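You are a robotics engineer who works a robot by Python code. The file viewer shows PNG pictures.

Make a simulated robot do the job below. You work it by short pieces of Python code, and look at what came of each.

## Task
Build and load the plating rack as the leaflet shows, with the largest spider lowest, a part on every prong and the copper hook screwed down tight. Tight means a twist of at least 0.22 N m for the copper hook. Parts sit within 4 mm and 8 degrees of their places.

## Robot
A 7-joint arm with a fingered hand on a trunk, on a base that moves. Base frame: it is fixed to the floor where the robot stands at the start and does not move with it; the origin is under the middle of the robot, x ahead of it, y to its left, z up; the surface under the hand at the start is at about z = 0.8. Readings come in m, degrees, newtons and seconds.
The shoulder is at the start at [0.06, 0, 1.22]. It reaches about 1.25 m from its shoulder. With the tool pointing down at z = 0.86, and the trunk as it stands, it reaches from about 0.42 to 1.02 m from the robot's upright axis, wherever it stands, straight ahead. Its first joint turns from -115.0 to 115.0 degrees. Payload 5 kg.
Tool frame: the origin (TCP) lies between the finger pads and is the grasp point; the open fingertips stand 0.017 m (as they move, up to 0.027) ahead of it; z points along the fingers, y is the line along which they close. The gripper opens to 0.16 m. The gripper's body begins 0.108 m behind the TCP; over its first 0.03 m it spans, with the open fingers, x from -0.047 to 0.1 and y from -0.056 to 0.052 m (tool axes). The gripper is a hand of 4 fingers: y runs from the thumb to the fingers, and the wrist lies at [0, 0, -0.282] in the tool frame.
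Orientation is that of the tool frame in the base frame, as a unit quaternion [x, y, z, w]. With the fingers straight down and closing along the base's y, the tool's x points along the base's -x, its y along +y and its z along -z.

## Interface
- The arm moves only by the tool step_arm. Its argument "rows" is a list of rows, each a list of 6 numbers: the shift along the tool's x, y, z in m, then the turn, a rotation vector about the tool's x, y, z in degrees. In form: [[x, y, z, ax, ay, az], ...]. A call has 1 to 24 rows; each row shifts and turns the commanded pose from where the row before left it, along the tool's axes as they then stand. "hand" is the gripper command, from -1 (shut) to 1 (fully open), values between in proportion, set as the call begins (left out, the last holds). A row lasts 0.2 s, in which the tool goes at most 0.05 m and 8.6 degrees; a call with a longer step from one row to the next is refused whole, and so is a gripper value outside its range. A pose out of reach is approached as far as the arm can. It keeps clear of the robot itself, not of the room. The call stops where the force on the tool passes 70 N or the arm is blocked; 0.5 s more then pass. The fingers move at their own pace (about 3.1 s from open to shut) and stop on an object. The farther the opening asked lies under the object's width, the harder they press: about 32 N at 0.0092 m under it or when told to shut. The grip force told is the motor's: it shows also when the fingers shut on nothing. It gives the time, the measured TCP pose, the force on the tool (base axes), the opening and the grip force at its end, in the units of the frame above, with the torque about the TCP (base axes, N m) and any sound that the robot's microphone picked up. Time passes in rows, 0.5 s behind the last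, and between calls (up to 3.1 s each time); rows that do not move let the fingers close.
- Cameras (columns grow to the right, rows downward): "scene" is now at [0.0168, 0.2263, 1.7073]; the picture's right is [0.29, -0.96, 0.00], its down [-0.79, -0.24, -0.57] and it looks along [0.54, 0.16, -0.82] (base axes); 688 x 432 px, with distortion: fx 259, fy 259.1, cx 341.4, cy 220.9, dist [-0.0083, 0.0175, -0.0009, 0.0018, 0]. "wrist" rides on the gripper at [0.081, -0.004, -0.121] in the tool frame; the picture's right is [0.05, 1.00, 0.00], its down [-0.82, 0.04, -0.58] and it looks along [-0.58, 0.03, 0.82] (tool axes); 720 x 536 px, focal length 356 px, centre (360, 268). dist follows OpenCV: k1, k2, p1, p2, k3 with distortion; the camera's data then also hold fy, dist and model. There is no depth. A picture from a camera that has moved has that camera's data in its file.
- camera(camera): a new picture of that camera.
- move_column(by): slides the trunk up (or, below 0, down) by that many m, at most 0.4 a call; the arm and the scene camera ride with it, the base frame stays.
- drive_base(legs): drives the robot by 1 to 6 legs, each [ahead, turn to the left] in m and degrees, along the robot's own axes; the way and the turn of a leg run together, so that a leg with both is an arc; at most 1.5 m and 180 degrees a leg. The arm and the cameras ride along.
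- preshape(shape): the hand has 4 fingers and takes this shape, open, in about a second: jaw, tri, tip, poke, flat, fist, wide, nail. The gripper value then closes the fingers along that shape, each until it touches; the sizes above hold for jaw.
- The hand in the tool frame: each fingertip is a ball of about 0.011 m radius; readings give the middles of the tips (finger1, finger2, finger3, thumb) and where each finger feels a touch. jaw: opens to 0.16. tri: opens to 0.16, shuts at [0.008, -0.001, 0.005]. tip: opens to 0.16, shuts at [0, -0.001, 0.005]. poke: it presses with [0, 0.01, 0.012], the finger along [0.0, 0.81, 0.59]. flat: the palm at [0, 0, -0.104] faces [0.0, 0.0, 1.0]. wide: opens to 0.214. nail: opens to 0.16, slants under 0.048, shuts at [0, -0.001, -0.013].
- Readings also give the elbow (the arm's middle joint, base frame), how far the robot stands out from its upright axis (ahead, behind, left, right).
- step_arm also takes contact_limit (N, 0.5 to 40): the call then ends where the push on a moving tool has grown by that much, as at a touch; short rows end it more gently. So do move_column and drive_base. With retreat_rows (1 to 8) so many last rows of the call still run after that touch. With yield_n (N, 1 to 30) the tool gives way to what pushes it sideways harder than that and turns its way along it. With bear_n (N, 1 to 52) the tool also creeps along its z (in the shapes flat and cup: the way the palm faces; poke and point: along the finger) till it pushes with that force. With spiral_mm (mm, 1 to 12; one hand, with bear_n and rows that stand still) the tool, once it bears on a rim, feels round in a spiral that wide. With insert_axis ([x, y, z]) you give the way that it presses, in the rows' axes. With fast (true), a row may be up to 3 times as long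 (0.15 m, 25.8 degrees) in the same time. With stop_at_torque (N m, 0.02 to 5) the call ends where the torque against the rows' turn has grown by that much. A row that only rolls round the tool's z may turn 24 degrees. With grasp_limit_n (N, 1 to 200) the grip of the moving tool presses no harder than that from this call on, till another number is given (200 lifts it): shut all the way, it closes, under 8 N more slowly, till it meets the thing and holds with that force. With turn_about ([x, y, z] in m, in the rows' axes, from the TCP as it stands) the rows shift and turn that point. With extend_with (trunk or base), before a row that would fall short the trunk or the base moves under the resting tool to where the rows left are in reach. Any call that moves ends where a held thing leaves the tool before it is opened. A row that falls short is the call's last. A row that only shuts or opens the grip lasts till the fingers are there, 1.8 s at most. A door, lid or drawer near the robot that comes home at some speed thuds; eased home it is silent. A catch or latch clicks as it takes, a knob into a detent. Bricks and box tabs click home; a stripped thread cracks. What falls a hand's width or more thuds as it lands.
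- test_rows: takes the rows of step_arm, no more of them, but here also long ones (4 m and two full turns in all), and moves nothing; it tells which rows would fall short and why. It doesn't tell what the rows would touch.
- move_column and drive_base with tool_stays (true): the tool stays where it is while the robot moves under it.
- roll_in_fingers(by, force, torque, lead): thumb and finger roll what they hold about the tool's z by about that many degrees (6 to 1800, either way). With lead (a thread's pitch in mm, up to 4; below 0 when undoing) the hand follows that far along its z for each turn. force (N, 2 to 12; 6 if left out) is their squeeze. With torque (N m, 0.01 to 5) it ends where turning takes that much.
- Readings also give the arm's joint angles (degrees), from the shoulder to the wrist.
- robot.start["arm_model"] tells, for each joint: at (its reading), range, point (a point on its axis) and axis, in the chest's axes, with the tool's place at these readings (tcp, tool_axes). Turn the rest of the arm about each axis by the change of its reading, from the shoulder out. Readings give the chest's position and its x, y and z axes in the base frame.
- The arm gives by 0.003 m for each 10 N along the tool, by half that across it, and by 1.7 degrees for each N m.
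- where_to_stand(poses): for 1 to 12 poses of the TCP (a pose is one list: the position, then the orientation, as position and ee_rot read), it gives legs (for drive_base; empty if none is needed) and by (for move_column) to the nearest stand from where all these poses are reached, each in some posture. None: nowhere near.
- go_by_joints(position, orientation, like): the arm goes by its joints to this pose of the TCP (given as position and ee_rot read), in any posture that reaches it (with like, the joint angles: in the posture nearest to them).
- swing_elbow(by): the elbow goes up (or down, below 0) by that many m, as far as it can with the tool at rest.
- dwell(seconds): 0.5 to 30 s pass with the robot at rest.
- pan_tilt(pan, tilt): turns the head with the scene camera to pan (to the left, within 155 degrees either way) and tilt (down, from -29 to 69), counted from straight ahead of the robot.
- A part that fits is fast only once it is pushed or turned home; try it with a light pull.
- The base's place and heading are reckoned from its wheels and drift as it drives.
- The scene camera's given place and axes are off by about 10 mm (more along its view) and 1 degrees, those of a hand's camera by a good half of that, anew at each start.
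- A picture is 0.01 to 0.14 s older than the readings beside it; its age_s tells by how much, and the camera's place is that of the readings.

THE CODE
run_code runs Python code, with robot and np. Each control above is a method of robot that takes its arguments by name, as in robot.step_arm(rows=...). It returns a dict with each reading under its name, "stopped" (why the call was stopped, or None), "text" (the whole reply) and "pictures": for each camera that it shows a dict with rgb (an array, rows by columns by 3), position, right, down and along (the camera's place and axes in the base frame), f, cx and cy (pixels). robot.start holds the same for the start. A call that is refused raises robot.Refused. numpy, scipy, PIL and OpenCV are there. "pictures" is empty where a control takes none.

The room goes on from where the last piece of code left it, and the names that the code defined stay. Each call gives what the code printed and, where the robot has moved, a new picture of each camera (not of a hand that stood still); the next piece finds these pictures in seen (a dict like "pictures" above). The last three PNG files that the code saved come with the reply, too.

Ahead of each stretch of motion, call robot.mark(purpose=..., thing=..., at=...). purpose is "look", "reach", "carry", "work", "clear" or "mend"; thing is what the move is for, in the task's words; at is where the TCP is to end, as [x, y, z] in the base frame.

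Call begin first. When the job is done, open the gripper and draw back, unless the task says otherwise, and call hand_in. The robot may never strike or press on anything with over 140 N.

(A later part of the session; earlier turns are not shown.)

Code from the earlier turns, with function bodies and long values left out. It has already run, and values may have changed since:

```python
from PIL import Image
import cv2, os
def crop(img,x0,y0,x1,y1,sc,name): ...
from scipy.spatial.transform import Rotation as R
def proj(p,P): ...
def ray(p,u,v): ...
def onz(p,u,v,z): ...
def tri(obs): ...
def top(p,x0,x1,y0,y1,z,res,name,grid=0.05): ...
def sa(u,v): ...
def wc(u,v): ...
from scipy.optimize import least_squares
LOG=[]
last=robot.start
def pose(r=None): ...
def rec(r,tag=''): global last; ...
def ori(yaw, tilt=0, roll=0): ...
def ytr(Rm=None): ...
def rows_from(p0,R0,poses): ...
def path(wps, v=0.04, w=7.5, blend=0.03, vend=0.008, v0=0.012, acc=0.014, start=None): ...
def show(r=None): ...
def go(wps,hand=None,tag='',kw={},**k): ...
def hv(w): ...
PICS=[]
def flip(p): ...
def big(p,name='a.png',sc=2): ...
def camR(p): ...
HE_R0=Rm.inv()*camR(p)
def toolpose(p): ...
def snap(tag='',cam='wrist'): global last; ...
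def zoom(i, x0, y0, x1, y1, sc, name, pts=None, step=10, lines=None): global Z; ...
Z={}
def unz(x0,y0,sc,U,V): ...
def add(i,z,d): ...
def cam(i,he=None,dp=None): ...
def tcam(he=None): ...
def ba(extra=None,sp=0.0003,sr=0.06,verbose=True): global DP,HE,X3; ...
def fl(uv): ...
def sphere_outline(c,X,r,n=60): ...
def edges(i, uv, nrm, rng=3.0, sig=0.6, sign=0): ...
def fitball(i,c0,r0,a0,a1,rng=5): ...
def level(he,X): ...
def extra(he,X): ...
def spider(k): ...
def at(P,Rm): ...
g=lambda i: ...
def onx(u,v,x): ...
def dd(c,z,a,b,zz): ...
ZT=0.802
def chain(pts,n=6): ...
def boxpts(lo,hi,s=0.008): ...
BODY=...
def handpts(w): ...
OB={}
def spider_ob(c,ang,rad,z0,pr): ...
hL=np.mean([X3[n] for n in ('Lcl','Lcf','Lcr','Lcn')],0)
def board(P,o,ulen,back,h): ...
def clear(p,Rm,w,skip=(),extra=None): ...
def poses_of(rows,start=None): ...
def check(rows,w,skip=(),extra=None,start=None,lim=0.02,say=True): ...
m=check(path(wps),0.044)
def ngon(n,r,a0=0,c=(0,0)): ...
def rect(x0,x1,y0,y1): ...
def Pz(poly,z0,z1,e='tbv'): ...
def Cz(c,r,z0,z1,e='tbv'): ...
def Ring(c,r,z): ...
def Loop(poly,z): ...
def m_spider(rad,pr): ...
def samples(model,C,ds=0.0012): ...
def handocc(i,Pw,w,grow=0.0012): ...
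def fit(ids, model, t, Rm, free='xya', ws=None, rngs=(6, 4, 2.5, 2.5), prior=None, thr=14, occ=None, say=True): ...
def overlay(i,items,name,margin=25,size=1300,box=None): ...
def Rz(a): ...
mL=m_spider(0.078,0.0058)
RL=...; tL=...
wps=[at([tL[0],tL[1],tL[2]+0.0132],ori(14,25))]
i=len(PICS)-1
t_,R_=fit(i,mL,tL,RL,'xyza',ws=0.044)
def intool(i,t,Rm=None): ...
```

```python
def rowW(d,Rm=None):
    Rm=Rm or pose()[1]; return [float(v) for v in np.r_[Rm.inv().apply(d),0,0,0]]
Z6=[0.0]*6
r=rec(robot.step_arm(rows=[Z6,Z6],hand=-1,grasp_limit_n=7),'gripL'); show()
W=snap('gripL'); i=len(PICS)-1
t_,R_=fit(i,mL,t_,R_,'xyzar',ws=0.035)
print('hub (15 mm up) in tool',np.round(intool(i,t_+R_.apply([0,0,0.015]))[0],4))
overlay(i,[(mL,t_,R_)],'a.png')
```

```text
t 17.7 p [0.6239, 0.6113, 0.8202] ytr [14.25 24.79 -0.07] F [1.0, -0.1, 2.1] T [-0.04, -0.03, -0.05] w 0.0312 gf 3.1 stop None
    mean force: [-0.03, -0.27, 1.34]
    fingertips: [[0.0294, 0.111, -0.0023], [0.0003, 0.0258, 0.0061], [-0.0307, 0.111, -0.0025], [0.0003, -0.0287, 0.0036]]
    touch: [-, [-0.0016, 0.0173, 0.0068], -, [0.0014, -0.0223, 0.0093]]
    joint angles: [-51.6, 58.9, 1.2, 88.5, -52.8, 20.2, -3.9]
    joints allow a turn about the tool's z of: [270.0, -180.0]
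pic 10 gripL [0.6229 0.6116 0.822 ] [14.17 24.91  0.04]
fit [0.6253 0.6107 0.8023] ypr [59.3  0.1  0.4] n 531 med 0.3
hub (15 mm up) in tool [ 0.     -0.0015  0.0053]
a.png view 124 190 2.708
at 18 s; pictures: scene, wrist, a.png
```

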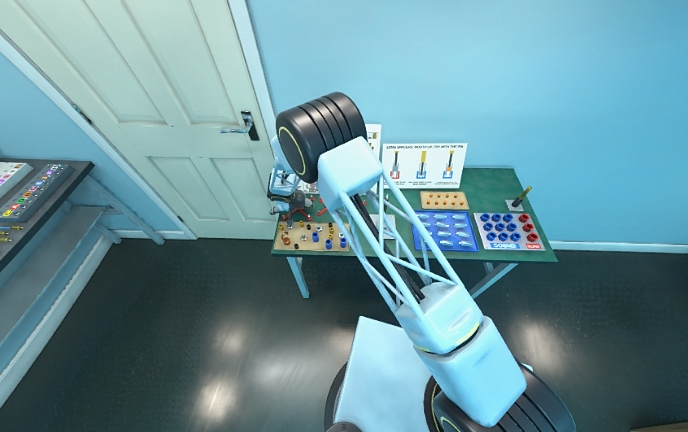

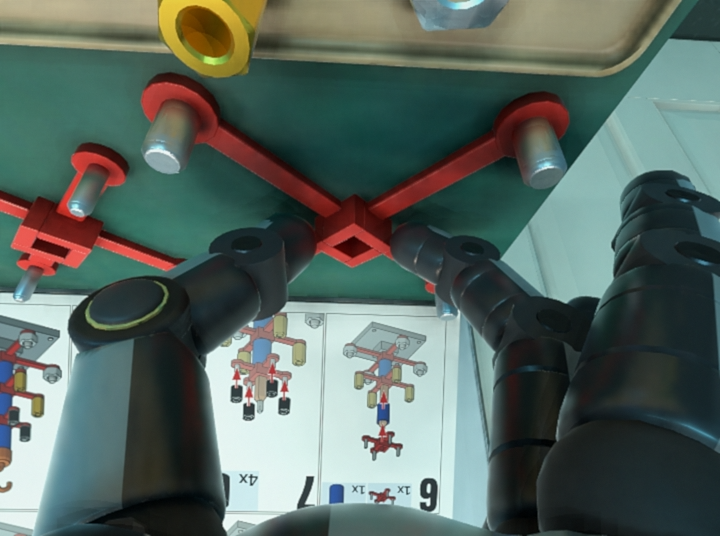

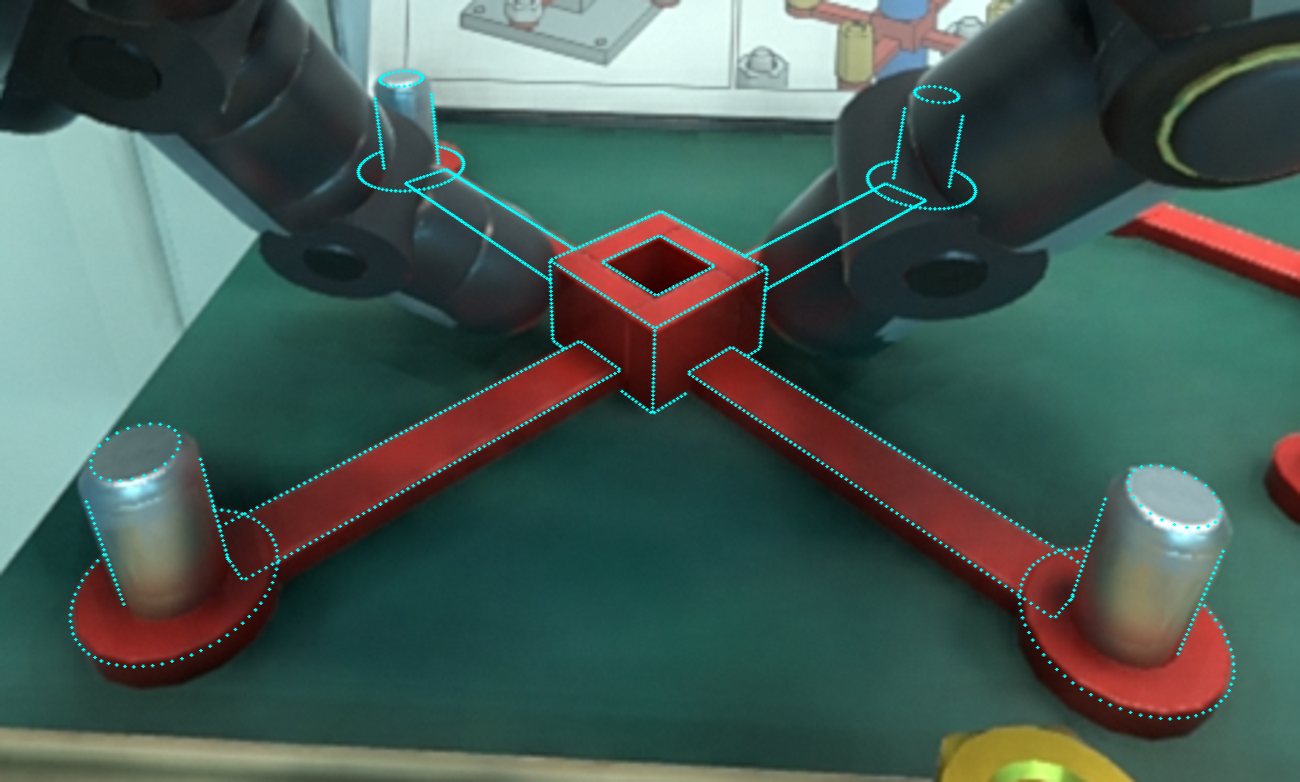

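```python
pairs={'start':0,'way1':2,'way2':3,'overL':5,'preL':7,'preL3':8,'downL':9,'gripL':10}
D=[];E=[]
for L in LOG:
    if L['tag'] in pairs:
        p=PICS[pairs[L['tag']]]['p']; t,Rm=pose(L['r']); D.append(Rm.inv().apply(p['position']-t)); E.append(((Rm.inv()*camR(p))*HE_R0.inv()).as_rotvec(degrees=True))
        print(L['tag'],np.round(D[-1]*1e3,2),np.round(E[-1],2))
print(np.mean(D,0),np.mean(E,0))
zoom(2,370,295,430,400,9,'a.png'); zoom(0,110,405,230,490,9,'b.png')
```

```text
start [  82.06   -4.9  -120.96] [0. 0. 0.]
way1 [  82.2    -5.73 -121.79] [-0.07 -0.13 -0.04]
way2 [  81.13   -4.9  -121.09] [-0.05 -0.04  0.07]
overL [  81.29   -4.04 -122.28] [-0.02 -0.1   0.01]
preL [  80.58   -4.24 -123.37] [-0.06 -0.02  0.  ]
preL3 [  81.43   -3.93 -120.91] [ 0.04 -0.09 -0.07]
downL [  82.22   -4.65 -122.78] [-0.12 -0.1  -0.01]
gripL [  82.32   -4.41 -122.82] [-0.08 -0.12  0.07]
[ 0.08165366 -0.00459939 -0.12200286] [-0.04447998 -0.07649367  0.00225983]
at 18 s; pictures: a.png, b.png
```

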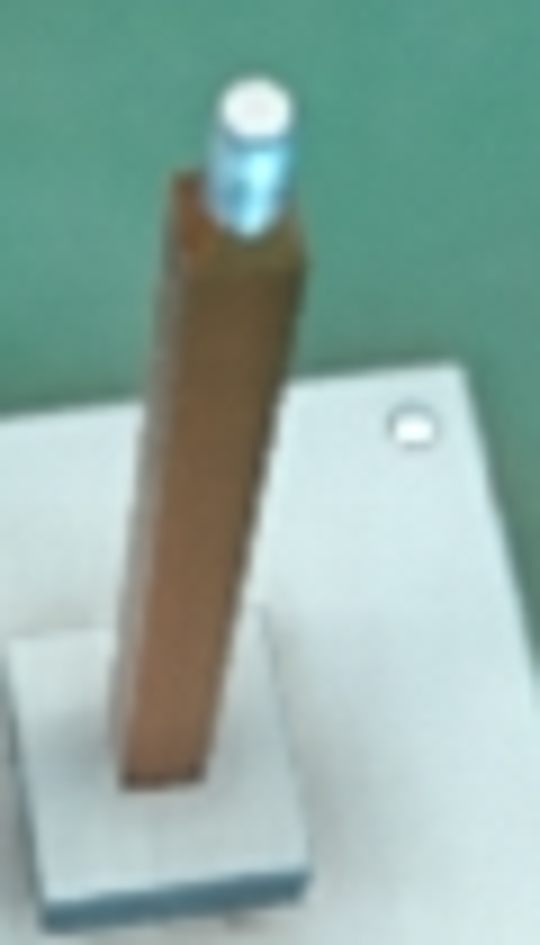

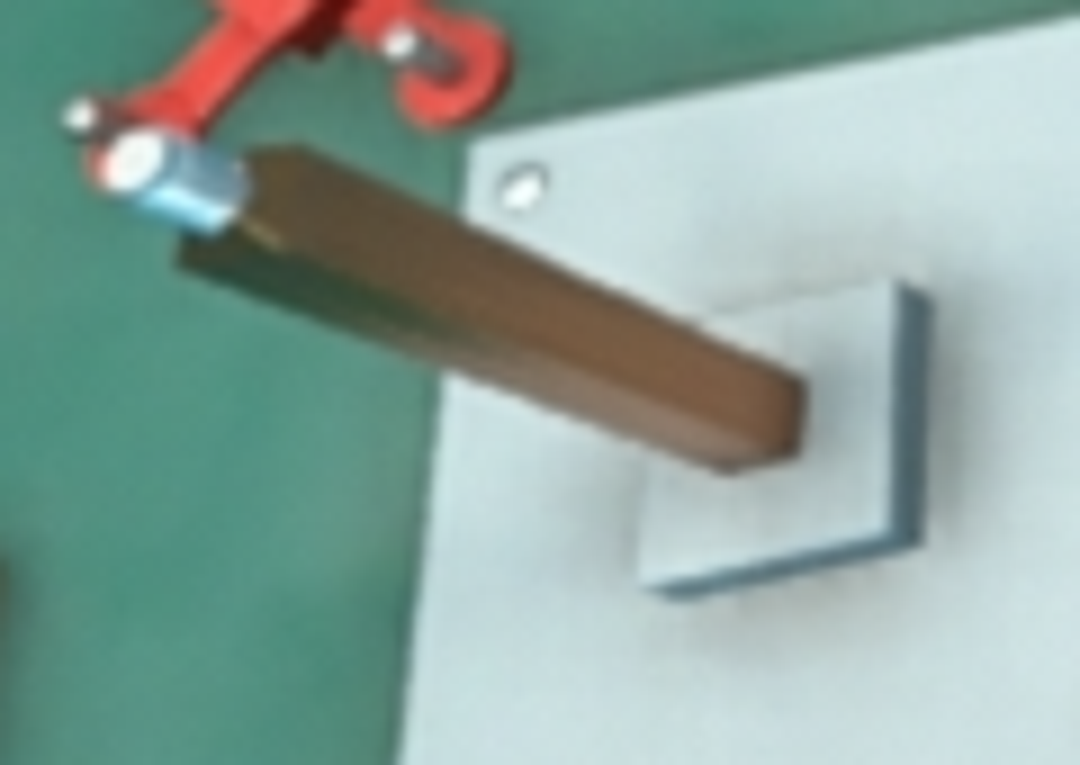

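```python
HE_t0=np.array([0.0814,-0.0044,-0.1214]); HE_R0=R.from_rotvec([-0.04,-0.07,0],degrees=True)*HE_R0
for d in PICS: t,Rt=toolpose(d['p']); d['pos']=t; d['q']=Rt.as_quat()
last=dict(last); last['position']=list(PICS[-1]['pos']); last['ee_rot']=list(PICS[-1]['q'])
ba(extra,verbose=False); tc=tcam()
print(X3['stud'],np.mean([X3[n] for n in ('Pfl','Pfr','Pnr','Pnl')],0),np.degrees(np.arctan2(*(X3['Pfl']+X3['Pfr']-X3['Pnl']-X3['Pnr'])[[1,0]])))
for n,i,z,q in (('taper start',2,(370,295,9),(245,272)),('stud base',2,(370,295,9),(248,205)),('taper start',0,(110,405,9),(256,210)),('stud base',0,(110,405,9),(212,192))):
    zs=np.linspace(0.97,1.02,101); e=[np.linalg.norm(proj(cam(i),[*X3['stud'][:2],zz])[0]-unz(*z,*q)) for zz in zs]; print(n,zs[np.argmin(e)],min(e))
def sq(h): return rect(-h,h,-h,h)
mP=[Pz(sq(0.0595),0.802,0.812,'t'),Pz(sq(0.0185),0.812,0.830),Pz(sq(0.006),0.830,0.992,'v'),Cz((0,0),0.004,0.998,1.0125,'v'),Cz((0,0),0.0035,1.0125,1.014,'t')]
tP,RP=fit([0,2],mP,[*X3['stud'][:2],0],Rz(14.1),'xyza',rngs=(2.5,2,2))
overlay(2,[(mP,tP,RP)],'a.png'); overlay(0,[(mP,tP,RP)],'b.png')
t_,R_=fit(10,mL,t_,R_,'xyzar',ws=0.035); hT,hR=intool(10,t_,R_); print(hT,np.round(intool(10,t_+R_.apply([0,0,0.015]))[0],4))
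```

```text
HE mm [ 1.37  0.94 -4.57] deg [-0.66 -0.48  0.25] sd [0.44 0.36 0.6 ] [0.06 0.09 0.08] cost 53.664953080480785 324
 dp 0 [-0.03  0.03  0.03] [0.05  0.017 0.016]
 dp 2 [0.01 0.13 0.1 ] [ 0.    -0.017  0.04 ]
 dp 3 [-0.03 -0.13 -0.12] [-0.034 -0.02   0.086]
 dp 5 [-0.03 -0.08  0.16] [ 0.013 -0.001 -0.064]
 dp 7 [ 0.08  0.05 -0.17] [-0.012  0.055 -0.06 ]
[0.62605763 0.24036883 1.01298986] [0.62647822 0.2407702  0.81285743] 13.959526529349576
taper start 0.979 1.7027368916436292
stud base 0.9935 0.9400769761102115
taper start 0.987 0.13777559676691903
stud base 0.9964999999999999 0.03719074766168796
fit [6.262e-01 2.408e-01 4.000e-04] ypr [14.  0.  0.] n 1857 med 0.2
a.png view 311 276 5.214
b.png view 94 379 6.21
fit [0.6253 0.6106 0.8014] ypr [59.3  0.1  0.4] n 530 med 0.3
[ 0.00604303 -0.00100839  0.01903153] [-0.0003 -0.0011  0.0055]
at 18 s; pictures: a.png, b.png
```

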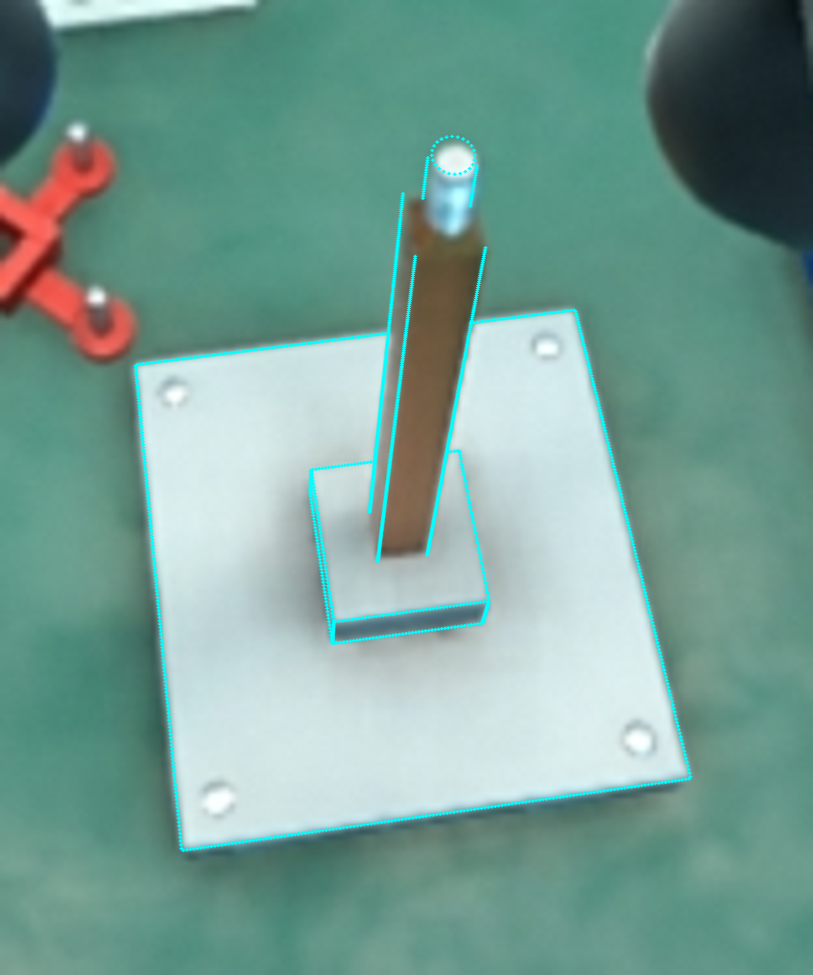

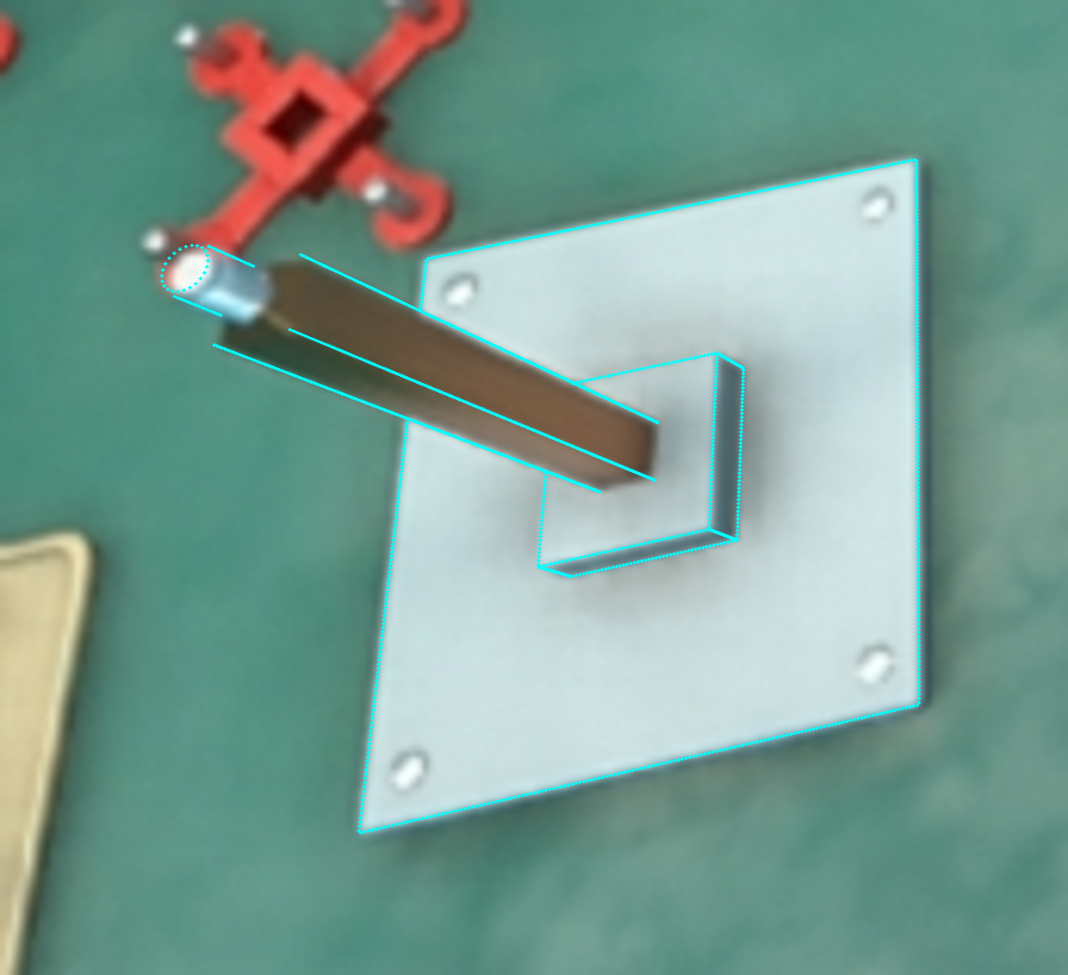

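```python
def handpts(w,sp=None):
    f2=chain([(0,w/2+0.010,0.0063,0.011),(0,w/2+0.0275,-0.013,0.0125),(0,0.0628+(w-0.05)*0.15,-0.054,0.014),(0,0.037,-0.108,0.014)],8)
    th=chain([(0,-w/2-0.0127,0.004,0.013),(0,-w/2-0.0225,-0.0186,0.015),(0,-0.0664-(w-0.05)*0.15,-0.057,0.017),(0,-0.04,-0.11,0.018)],8)
    th+=[np.array([x,-w/2-0.0175,0.0185,0.001]) for x in (-0.009,0.009)]
    S=[]
    for x in (0.03,-0.03):
        S+=chain([(x,0.125,-0.015,0.012),(x,0.105,-0.03,0.0135),(x,0.0786,-0.061,0.015),(x,0.037,-0.108,0.015)],6)
        S+=chain([(x,0.110,-0.001,0.012),(x,0.097,-0.022,0.0135),(x,0.074,-0.058,0.015),(x,0.037,-0.108,0.015)],6)
    P=np.r_[np.array(f2),np.array(th),np.array(S),BODY]; nm=['f2']*len(f2)+['th']*len(th)+['spare']*len(S)+['body']*len(BODY)
    return P,nm
def tool_for(t,Rm,hT,hR):
    Rt=Rm*hR.inv(); return np.array(t,float)-Rt.apply(hT),Rt
def heldpts(model,hT,hR):
    P=np.concatenate([np.c_[s['poly'][::3 if len(s['poly'])>8 else 1],np.full(len(s['poly'][::3 if len(s['poly'])>8 else 1]),z)] for s in model if s['k']!='r' for z in (s['z0'],s['z1'])])
    return np.c_[hR.apply(P)+hT,np.zeros(len(P))]
POST=np.array([0.6262,0.2407]); AP=14.0
del OB['spL']
p0,R0=pose()
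wps=[(p0+[0,0,0.06],R0),tool_for([0.60,0.42,1.035],Rz(90),hT,hR),tool_for([*POST,1.036],Rz(104),hT,hR),tool_for([*POST,1.022],Rz(104),hT,hR)]
rows=path(wps,v0=0.005,acc=0.008,v=0.036,vend=0.005,blend=[0.04,0.06,0.02])
m=check(rows,0.032,skip=('table',),extra=heldpts(mL,hT,hR)); print(robot.test_rows(rows=rows[:24])['text'])
```

```text
rows 19 end [0.6239 0.239  1.0418] [58.97 25.18 -0.24] clear mm: [('post', np.float64(11.1), 'held', 18), ('hook', np.float64(11.8), 'body', 0)]
every row is in reach
fingertips at the last pose, as now bent (base frame): [[0.515, 0.272, 1.03], [0.604, 0.254, 1.035], [0.543, 0.318, 1.055], [0.651, 0.225, 1.037]]
at 18 s; pictures: scene, wrist
```

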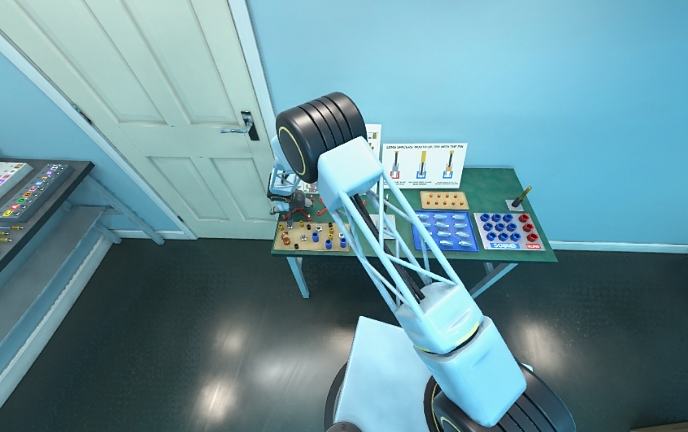

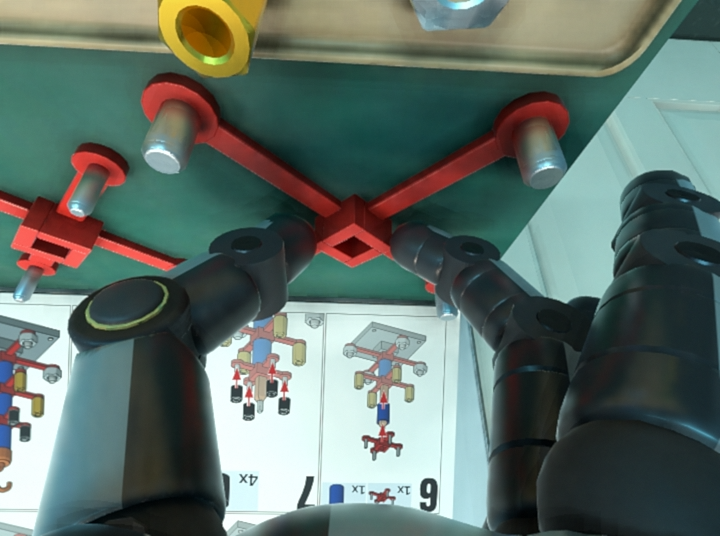

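```python
robot.mark(purpose='carry',thing='largest spider',at=[0.624,0.239,0.85])
r=go([(p0+[0,0,0.03],R0)],v0=0.004,acc=0.005,v=0.012,tag='liftL')
def held(i,model,hT,hR,free='xyzar',w=0.035,**k):
    d=PICS[i]; Rt=R.from_quat(d['q']); t,Rm=fit(i,model,d['pos']+Rt.apply(hT),Rt*hR,free,ws=w,**k)
    a,b=intool(i,t,Rm); print('in tool',np.round(a*1e3,1),'change mm',np.round((a-hT)*1e3,1),'deg',np.round((b*hR.inv()).as_rotvec(degrees=True),1)); return t,Rm,a,b
W=snap('liftL'); i=len(PICS)-1
t_,R_,hT,hR=held(i,mL,hT,hR); overlay(i,[(mL,t_,R_)],'a.png')
```

```text
t 19.0 p [0.6242, 0.6095, 0.8495] ytr [14.1  24.8   0.08] F [0.3, 0.4, -1.6] T [-0.03, -0.02, 0.01] w 0.0302 gf 6.7 stop None
    fingertips: [[0.0299, 0.1047, -0.0002], [0.0, 0.0253, 0.0068], [-0.0294, 0.104, 0.0008], [0.0003, -0.0287, 0.0036]]
    touch: [-, [-0.0005, 0.0168, 0.0067], -, [-0.0024, -0.0174, 0.0063]]
    joint angles: [-50.3, 56.2, 2.9, 89.5, -51.8, 21.9, -6.0]
    joints allow a turn about the tool's z of: [270.0, -180.0]
pic 11 liftL [0.6242 0.6103 0.8492] [14.17 24.83  0.06]
fit [0.6271 0.6099 0.8286] ypr [59.4  0.1  0.4] n 512 med 0.37
in tool [ 6.2 -1.2 19.8] change mm [ 0.2 -0.2  0.8] deg [ 0.   0.  -0.1]
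a.png view 126 192 2.725
at 19 s; pictures: scene, wrist, a.png
```

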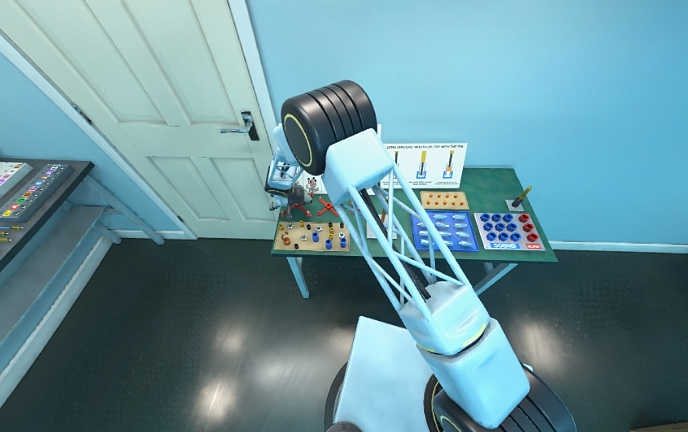

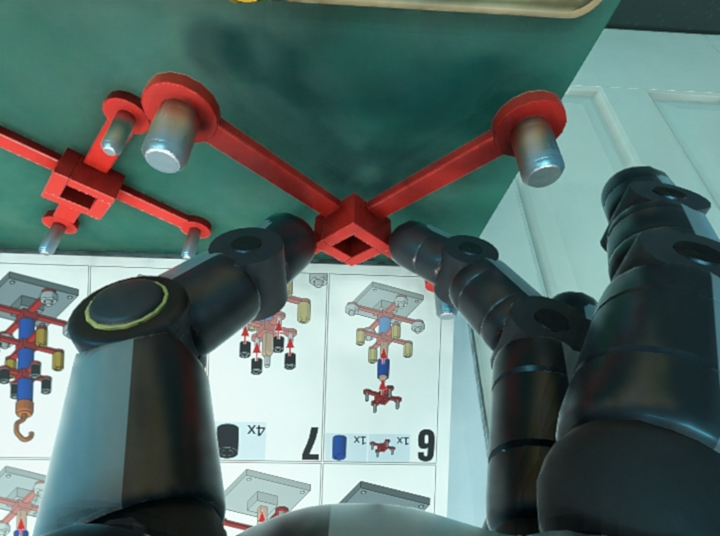

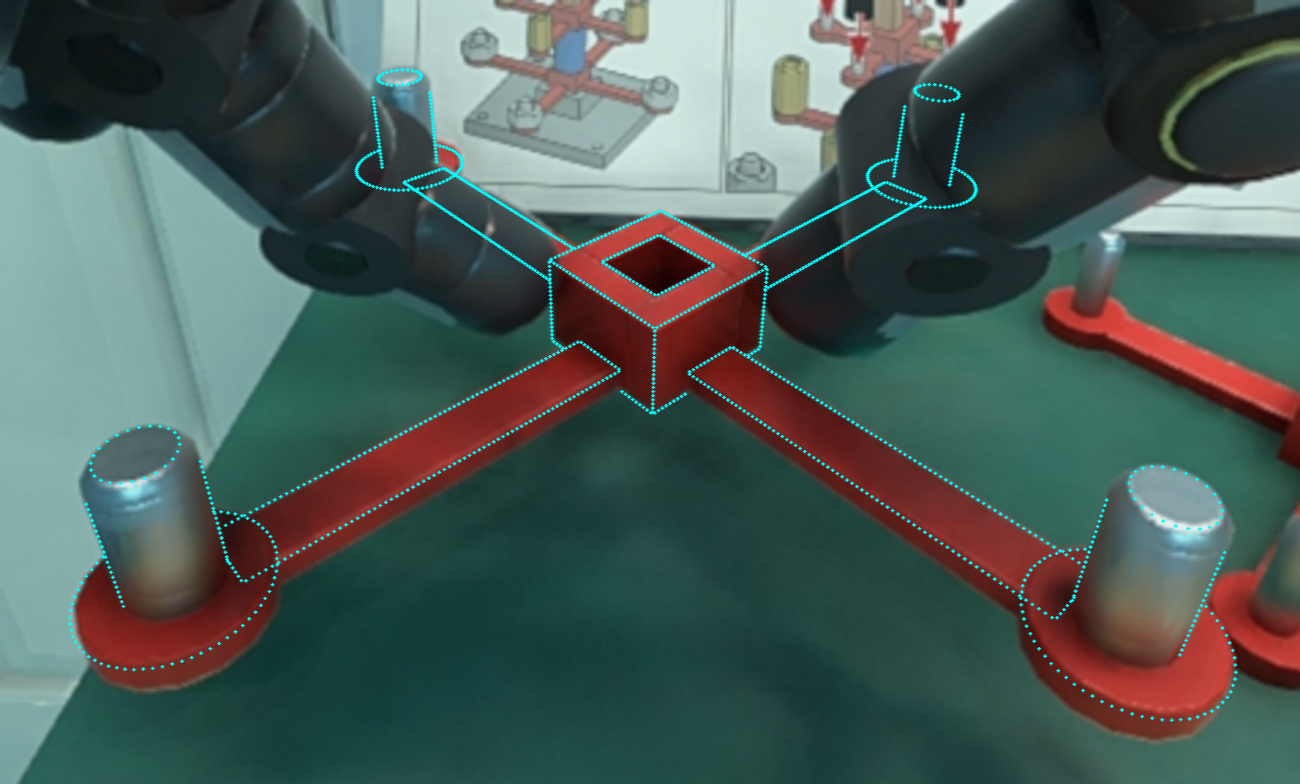

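```python
p0,R0=pose()
wps=[(p0+[0,0,0.05],R0),tool_for([0.60,0.42,1.035],Rz(90),hT,hR),tool_for([*POST,1.036],Rz(104),hT,hR),tool_for([*POST,1.022],Rz(104),hT,hR)]
k=dict(v0=0.008,acc=0.009,v=0.036,vend=0.005,blend=[0.04,0.06,0.02])
m=check(path(wps,**k),0.032,skip=('table',),extra=heldpts(mL,hT,hR))
robot.mark(purpose='carry',thing='largest spider',at=[0.624,0.239,0.85])
r=go(wps,tag='overP',**k)
W=snap('overP'); i=len(PICS)-1
t_,R_,hT,hR=held(i,mL,hT,hR)
mP=[Pz(sq(0.0595),0.802,0.812,'t'),Pz(sq(0.0185),0.812,0.830),Pz(sq(0.0056),0.830,0.987,'v'),Cz((0,0),0.0039,0.9965,1.011,'v'),Cz((0,0),0.003,1.011,1.013,'t')]
overlay(i,[(mL,t_,R_),(mP,np.r_[POST,0],Rz(14))],'a.png')
```

```text
rows 17 end [0.6237 0.239  1.0426] [58.88 25.2  -0.19] clear mm: [('post', np.float64(11.1), 'held', 16)]
t 22.9 p [0.6217, 0.24, 1.0445] ytr [58.74 25.22 -0.41] F [0.1, -0.8, -2.9] T [0.0, 0.01, 0.01] w 0.0297 gf 6.3 stop None
    fingertips: [[0.0302, 0.0957, 0.0036], [0.0, 0.0253, 0.0068], [-0.0303, 0.0964, 0.0038], [0.0003, -0.0287, 0.0036]]
    touch: [-, [-0.0004, 0.0167, 0.0074], -, [-0.0018, -0.0189, 0.0075]]
    joint angles: [21.8, 29.8, 44.7, 124.7, -14.9, 14.2, -119.6]
    joints allow a turn about the tool's z of: [360.0, -100.0]
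pic 12 overP [0.6217 0.2405 1.0437] [58.82 25.26 -0.39]
fit [0.6248 0.2426 1.0225] ypr [104.3   0.2   0.3] n 523 med 0.42
in tool [ 6.  -1.4 20.7] change mm [-0.3 -0.2  0.9] deg [-0.4  0.4 -0.3]
a.png view 128 193 2.737
at 23 s; pictures: scene, wrist, a.png
```

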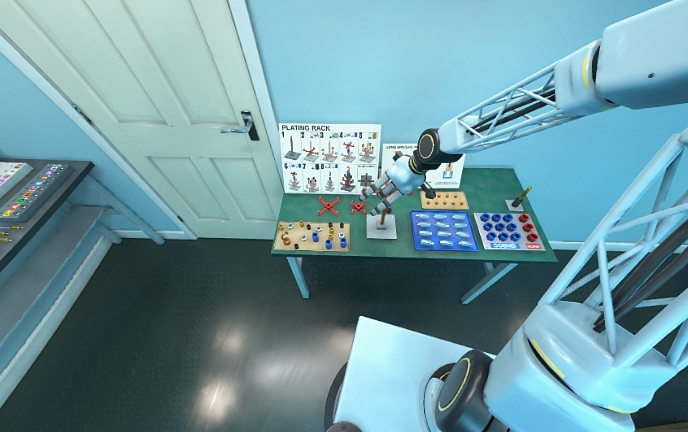

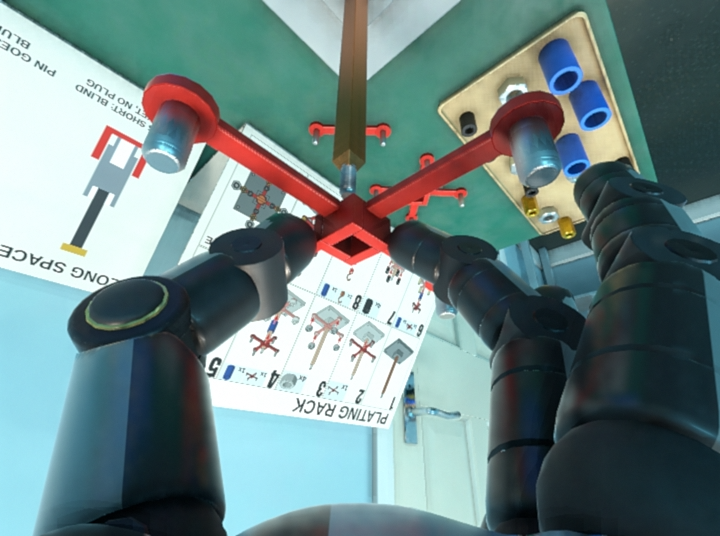

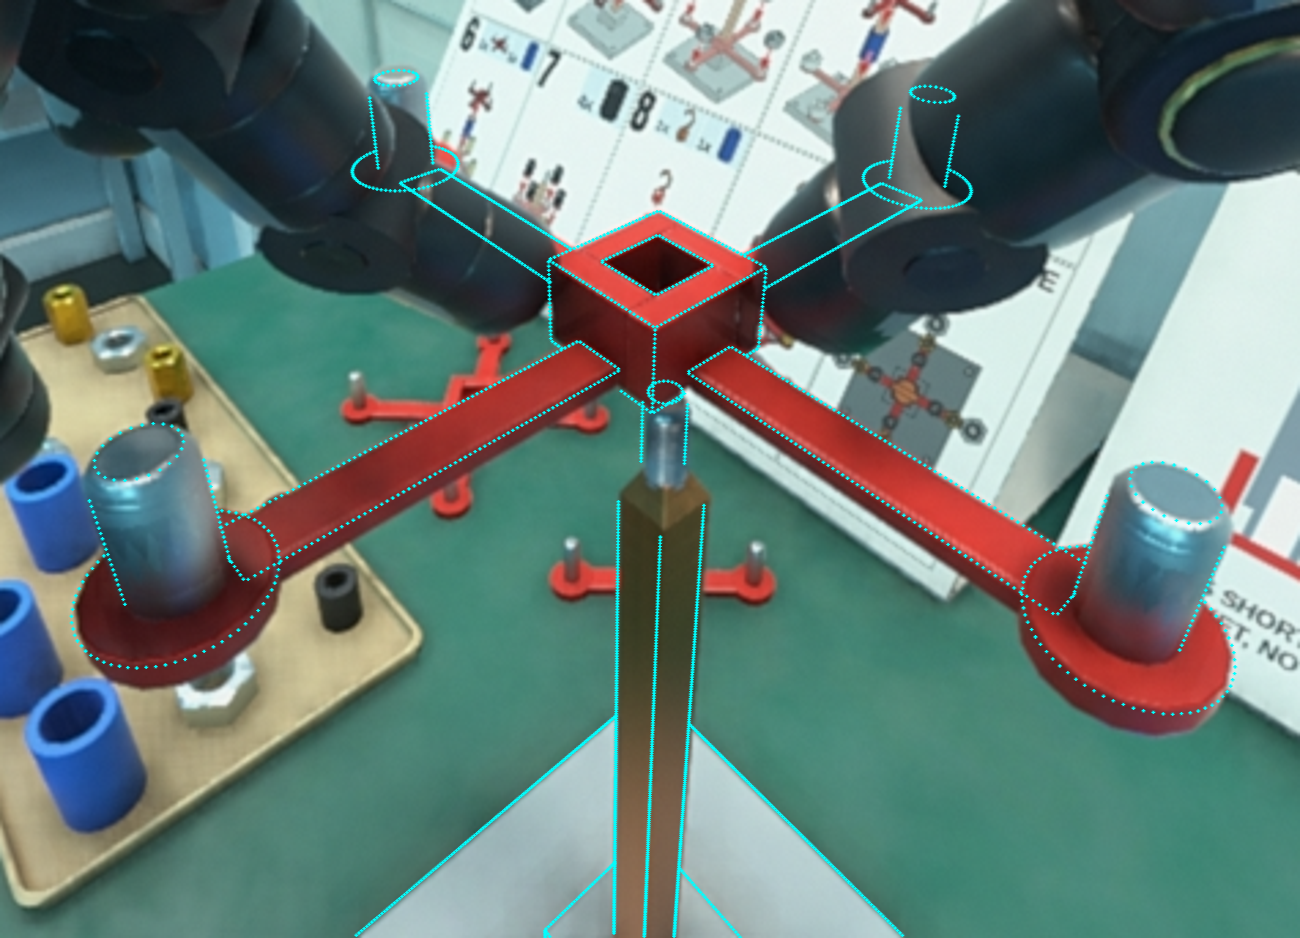

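```python
mP=[Pz(sq(0.0595),0.802,0.812,'t'),Pz(sq(0.0185),0.812,0.830),Pz(sq(0.0058),0.830,0.988,'v'),Cz((0,0),0.0039,0.9965,1.011,'v'),Cz((0,0),0.003,1.011,1.013,'t')]
tP,RP=fit(i,mP,[*POST,0],Rz(14),'xy',rngs=(3,2,2),ws=0.032,occ=lambda P,uv:P[:,2]<1.005)
tP2,_=fit([0,2,i],mP,[*POST,0],Rz(14),'xyza',rngs=(3,2,2),ws=0.032,occ=lambda P,uv:P[:,2]<1.005)
print(t_)
pc=(tP[:2]+POST)/2
wps=[tool_for([*pc,1.016],Rz(104),hT,hR),tool_for([*pc,1.002],Rz(104),hT,hR)]
k=dict(v0=0.004,acc=0.002,v=0.005,vend=0.004,blend=0.002)
check(path(wps,**k),0.032,skip=('table','post'))
r=go(wps,tag='onStud',kw=dict(contact_limit=3),**k)
W=snap('onStud'); i=len(PICS)-1
t_,R_,hT,hR=held(i,mL,hT,hR)
tP,RP=fit(i,mP,[*POST,0],Rz(14),'xy',rngs=(3,2,2),ws=0.032,occ=lambda P,uv:P[:,2]<0.985)
overlay(i,[(mL,t_,R_),(mP,tP,Rz(14))],'a.png',box=(260,240,460,440))
```

```text
fit [0.626  0.2396 0.    ] ypr [14.  0.  0.] n 436 med 0.21
fit [ 0.6264  0.2406 -0.0007] ypr [14.1  0.   0. ] n 2238 med 0.28
[0.62477978 0.24258604 1.02246854]
rows 5 end [0.6229 0.238  1.0232] [58.57 25.6  -0.51] clear mm: []
t 24.4 p [0.6244, 0.2372, 1.0233] ytr [58.61 25.28 -0.28] F [0.3, 0.0, -1.9] T [-0.03, 0.03, 0.0] w 0.0297 gf 6.9 stop None
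    fingertips: [[0.0302, 0.0957, 0.0036], [0.0, 0.0253, 0.0068], [-0.0303, 0.0964, 0.0038], [0.0003, -0.0287, 0.0036]]
    touch: [-, [-0.0013, 0.0165, 0.0078], -, [-0.0019, -0.0192, 0.0065]]
    joint angles: [20.1, 31.5, 42.1, 125.0, -16.3, 12.0, -119.2]
    joints allow a turn about the tool's z of: [360.0, -100.0]
pic 13 onStud [0.6237 0.2376 1.0221] [58.75 25.13 -0.33]
fit [0.6269 0.2398 1.0008] ypr [1.043e+02 1.000e-01 4.000e-01] n 521 med 0.41
in tool [ 5.9 -1.4 20.8] change mm [-0.1  0.   0.1] deg [-0.1 -0.1 -0. ]
fit [0.6256 0.2394 0.    ] ypr [14.  0.  0.] n 502 med 0.23
a.png view 260 240 4.875
at 24 s; pictures: scene, wrist, a.png
```

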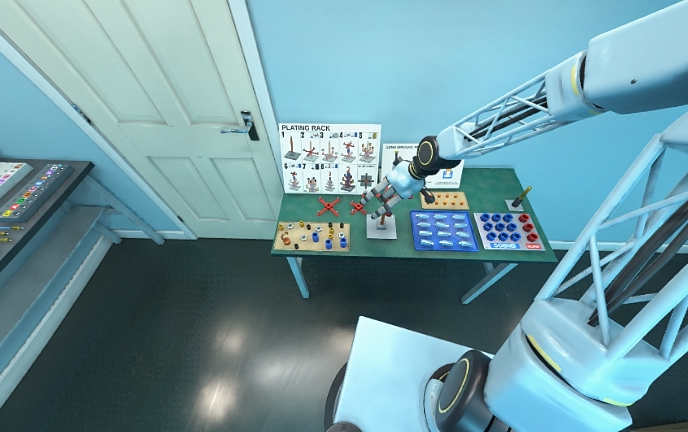

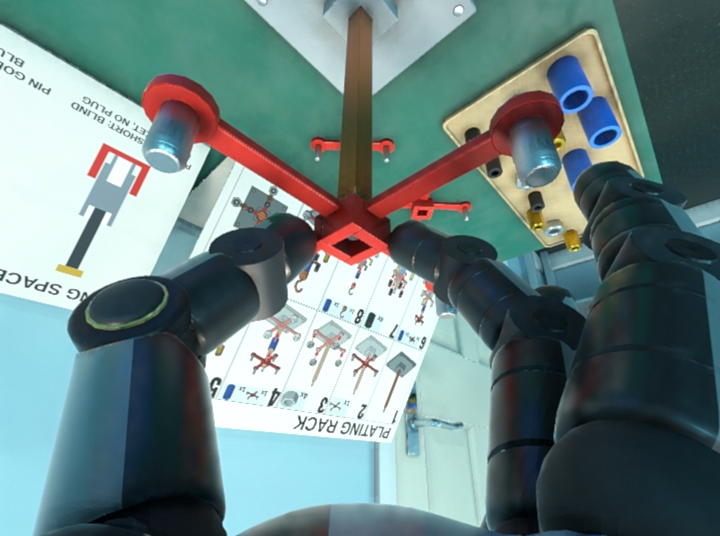

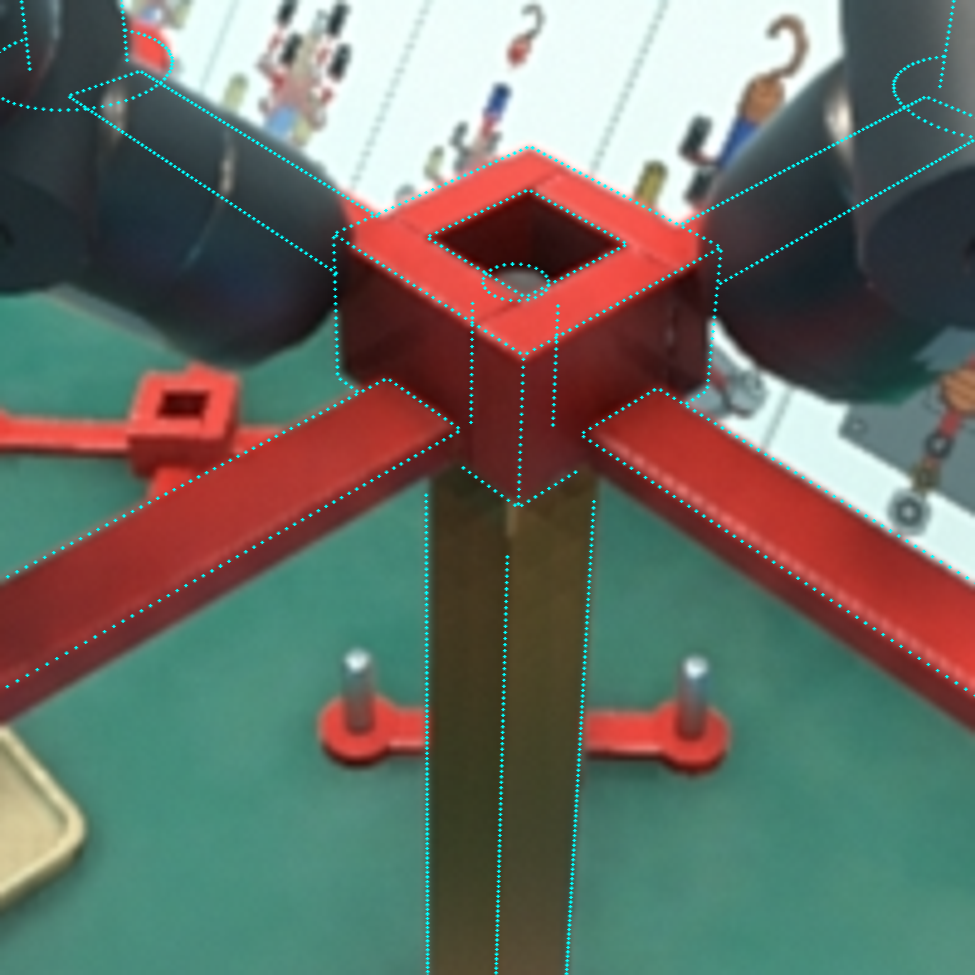

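```python
pc=tP[:2]+[0.0003,0.0002]
wps=[tool_for([*pc,0.997],Rz(104),hT,hR),tool_for([*pc,0.955],Rz(104),hT,hR)]
k=dict(v0=0.004,acc=0.002,v=0.005,vend=0.005,blend=0.001)
r=go(wps,tag='onPost',kw=dict(contact_limit=4),**k)
W=snap('onPost'); i=len(PICS)-1
t_,R_,hT,hR=held(i,mL,hT,hR)
tP,RP=fit(i,mP,[*POST,0],Rz(14),'xy',rngs=(3,2,2),ws=0.032,occ=lambda P,uv:(P[:,2]<t_[2]-0.015)|(P[:,2]>t_[2]+0.022))
overlay(i,[(mL,t_,R_),(mP,tP,Rz(14))],'a.png',box=(210,140,510,440))
```

```text
t 26.9 p [0.6227, 0.2352, 0.9769] ytr [58.17 25.95 -0.43] F [-0.1, -1.9, 0.0] T [-0.05, -0.03, -0.02] w 0.029 gf 7.1 stop None
    fingertips: [[0.0302, 0.0957, 0.0036], [-0.0003, 0.0244, 0.007], [-0.0303, 0.0964, 0.0038], [0.0002, -0.0282, 0.0041]]
    touch: [-, [-0.0025, 0.0164, 0.0079], -, [-0.0035, -0.0191, 0.0093]]
    joint angles: [15.5, 35.1, 36.3, 126.0, -18.5, 5.7, -117.9]
    joints allow a turn about the tool's z of: [360.0, -110.0]
pic 14 onPost [0.6222 0.2375 0.9762] [58.27 25.99 -0.48]
fit [0.6263 0.2402 0.9542] ypr [ 1.056e+02 -1.000e-01  1.700e+00] n 466 med 0.42
in tool [ 5.7 -1.8 21.8] change mm [-0.2 -0.4  1. ] deg [-1.8  1.7 -1.2]
fit [0.6258 0.2396 0.    ] ypr [14.  0.  0.] n 582 med 0.13
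a.png view 210 140 3.25
at 27 s; pictures: scene, wrist, a.png
```

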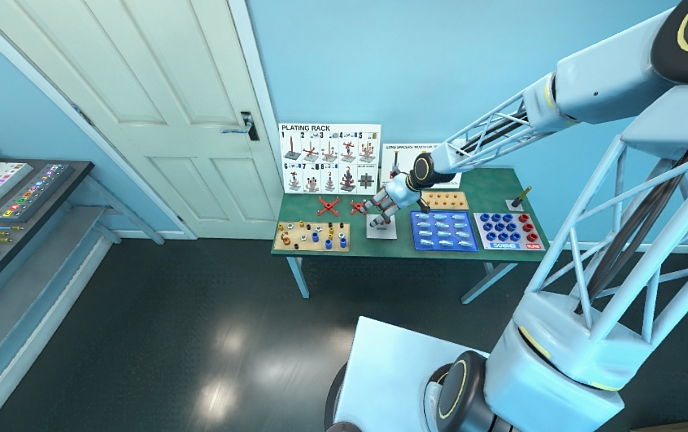

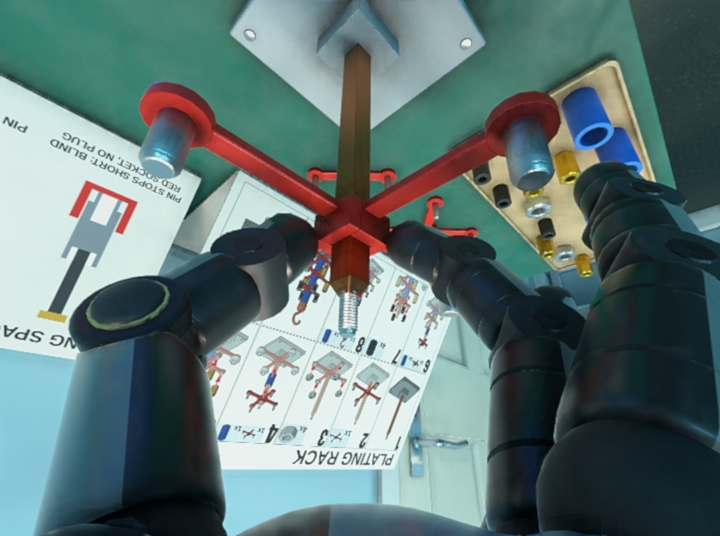

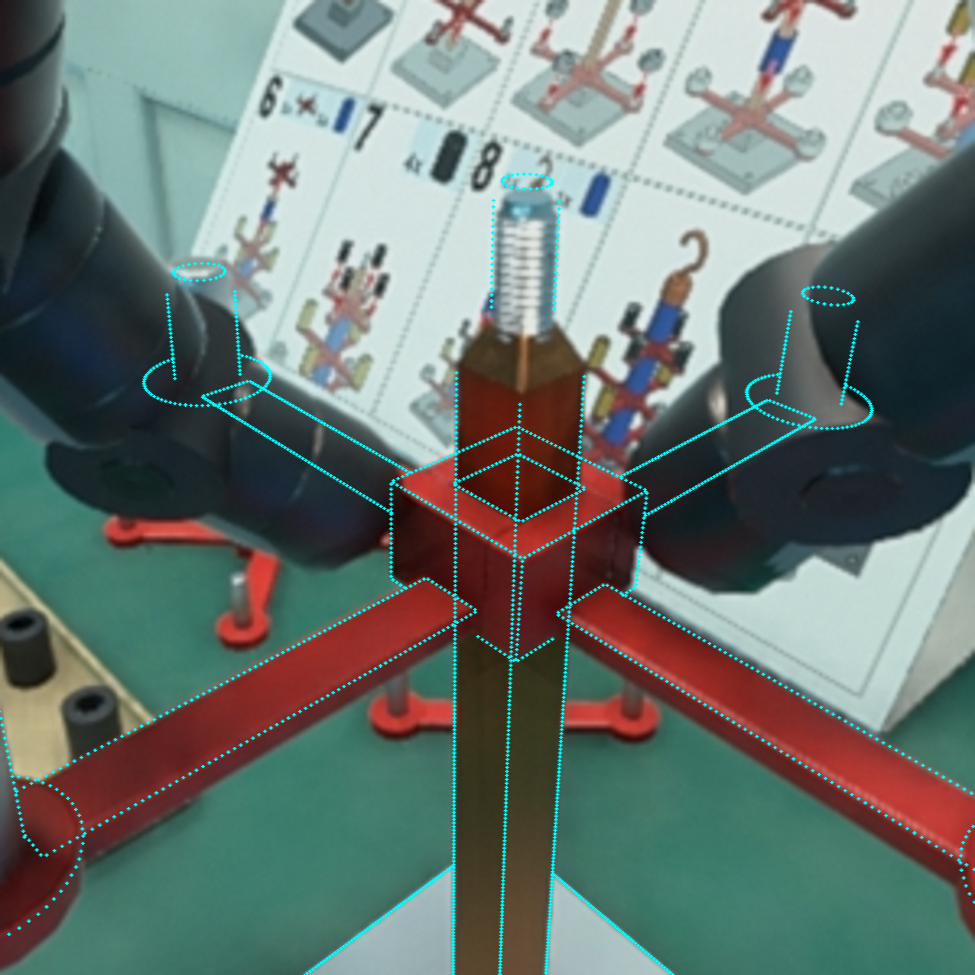

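```python
Gp=np.array([-0.0005,-0.0015,0.006])
def atp(P,Rm,g): return (np.array(P,float)-Rm.apply(g),Rm)
p0,R0=pose(); q=p0+R0.apply(Gp); print(q)
q[1]-=0.0002
wps=[atp([q[0],q[1],0.91],ori(58.8,31),Gp),atp([q[0],q[1],0.875],ori(58.8,31),Gp)]
k=dict(v0=0.005,acc=0.002,v=0.005,vend=0.005,blend=0.001)
rows=path(wps,**k)
OB['post']=[(POST[0],POST[1],0.0085,ZT,0.993),(POST[0],POST[1],0.0045,ZT,1.014),(POST[0],POST[1],0.026,ZT,0.83),(POST[0],POST[1],0.085,ZT,0.813)]
H,nm=handpts(0.03)
for z in (0.9,0.875,0.86,0.847):
    p,Rm=atp([q[0],q[1],z],ori(58.8,31),Gp); P=Rm.apply(H[:,:3])+p; m=(np.array(nm)=='body')&(P[:,2]<1.014)
    print(z,np.linalg.norm(P[m,:2]-POST,axis=1).min() if m.any() else None,{n:(round(d*1e3,1),pp) for n,(d,pp) in clear(p,Rm,0.04).items() if d<0.02})
print(robot.test_rows(rows=rows)['text'])
r=go(wps,tag='slideL',kw=dict(contact_limit=5),**k)
W=snap('slideL'); i=len(PICS)-1
t_,R_,hT,hR=held(i,mL,R.from_euler('y',0).apply(hT),R.from_rotvec([0,0,0])*hR,rngs=(14,10,6,4,2.5))
overlay(i,[(mL,t_,R_)],'a.png')
```

```text
[0.62512493 0.23926841 0.97105745]
0.9 0.030503709012600272 {'post': (np.float64(9.8), 'th')}
0.875 0.01625336149256661 {'post': (np.float64(8.0), 'body')}
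0.86 0.01625336149256661 {'post': (np.float64(7.8), 'body')}
0.847 0.01625336149256661 {'post': (np.float64(6.2), 'th'), 'table': (np.float64(19.3), 'spare')}
every row is in reach
fingertips at the last pose, as now bent (base frame): [[0.528, 0.265, 0.862], [0.604, 0.251, 0.875], [0.555, 0.309, 0.893], [0.648, 0.223, 0.878]]
t 31.4 p [0.6221, 0.2345, 0.8819] ytr [58.52 30.94 -0.06] F [-1.5, 0.0, 0.1] T [-0.02, -0.03, 0.0] w 0.029 gf 6.5 stop None
    fingertips: [[0.0291, 0.0947, 0.0048], [-0.0001, 0.0244, 0.0063], [-0.0292, 0.0946, 0.0047], [0.0, -0.0262, 0.0028]]
    touch: [-, [-0.0034, 0.0172, 0.0087], -, [-0.0037, -0.0186, 0.0093]]
    joint angles: [12.8, 46.3, 29.6, 126.8, -22.9, -9.2, -120.3]
    joints allow a turn about the tool's z of: [360.0, -110.0]
pic 15 slideL [0.6215 0.2359 0.8829] [ 5.865e+01  3.101e+01 -1.000e-02]
fit [0.626  0.2413 0.862 ] ypr [106.7  -4.   -1.6] n 323 med 0.56
in tool [ 4.8 -1.  21.5] change mm [-0.9  0.9 -0.3] deg [-0.5 -0.1 -0.2]
a.png view 131 193 2.754
at 31 s; pictures: scene, wrist, a.png
```

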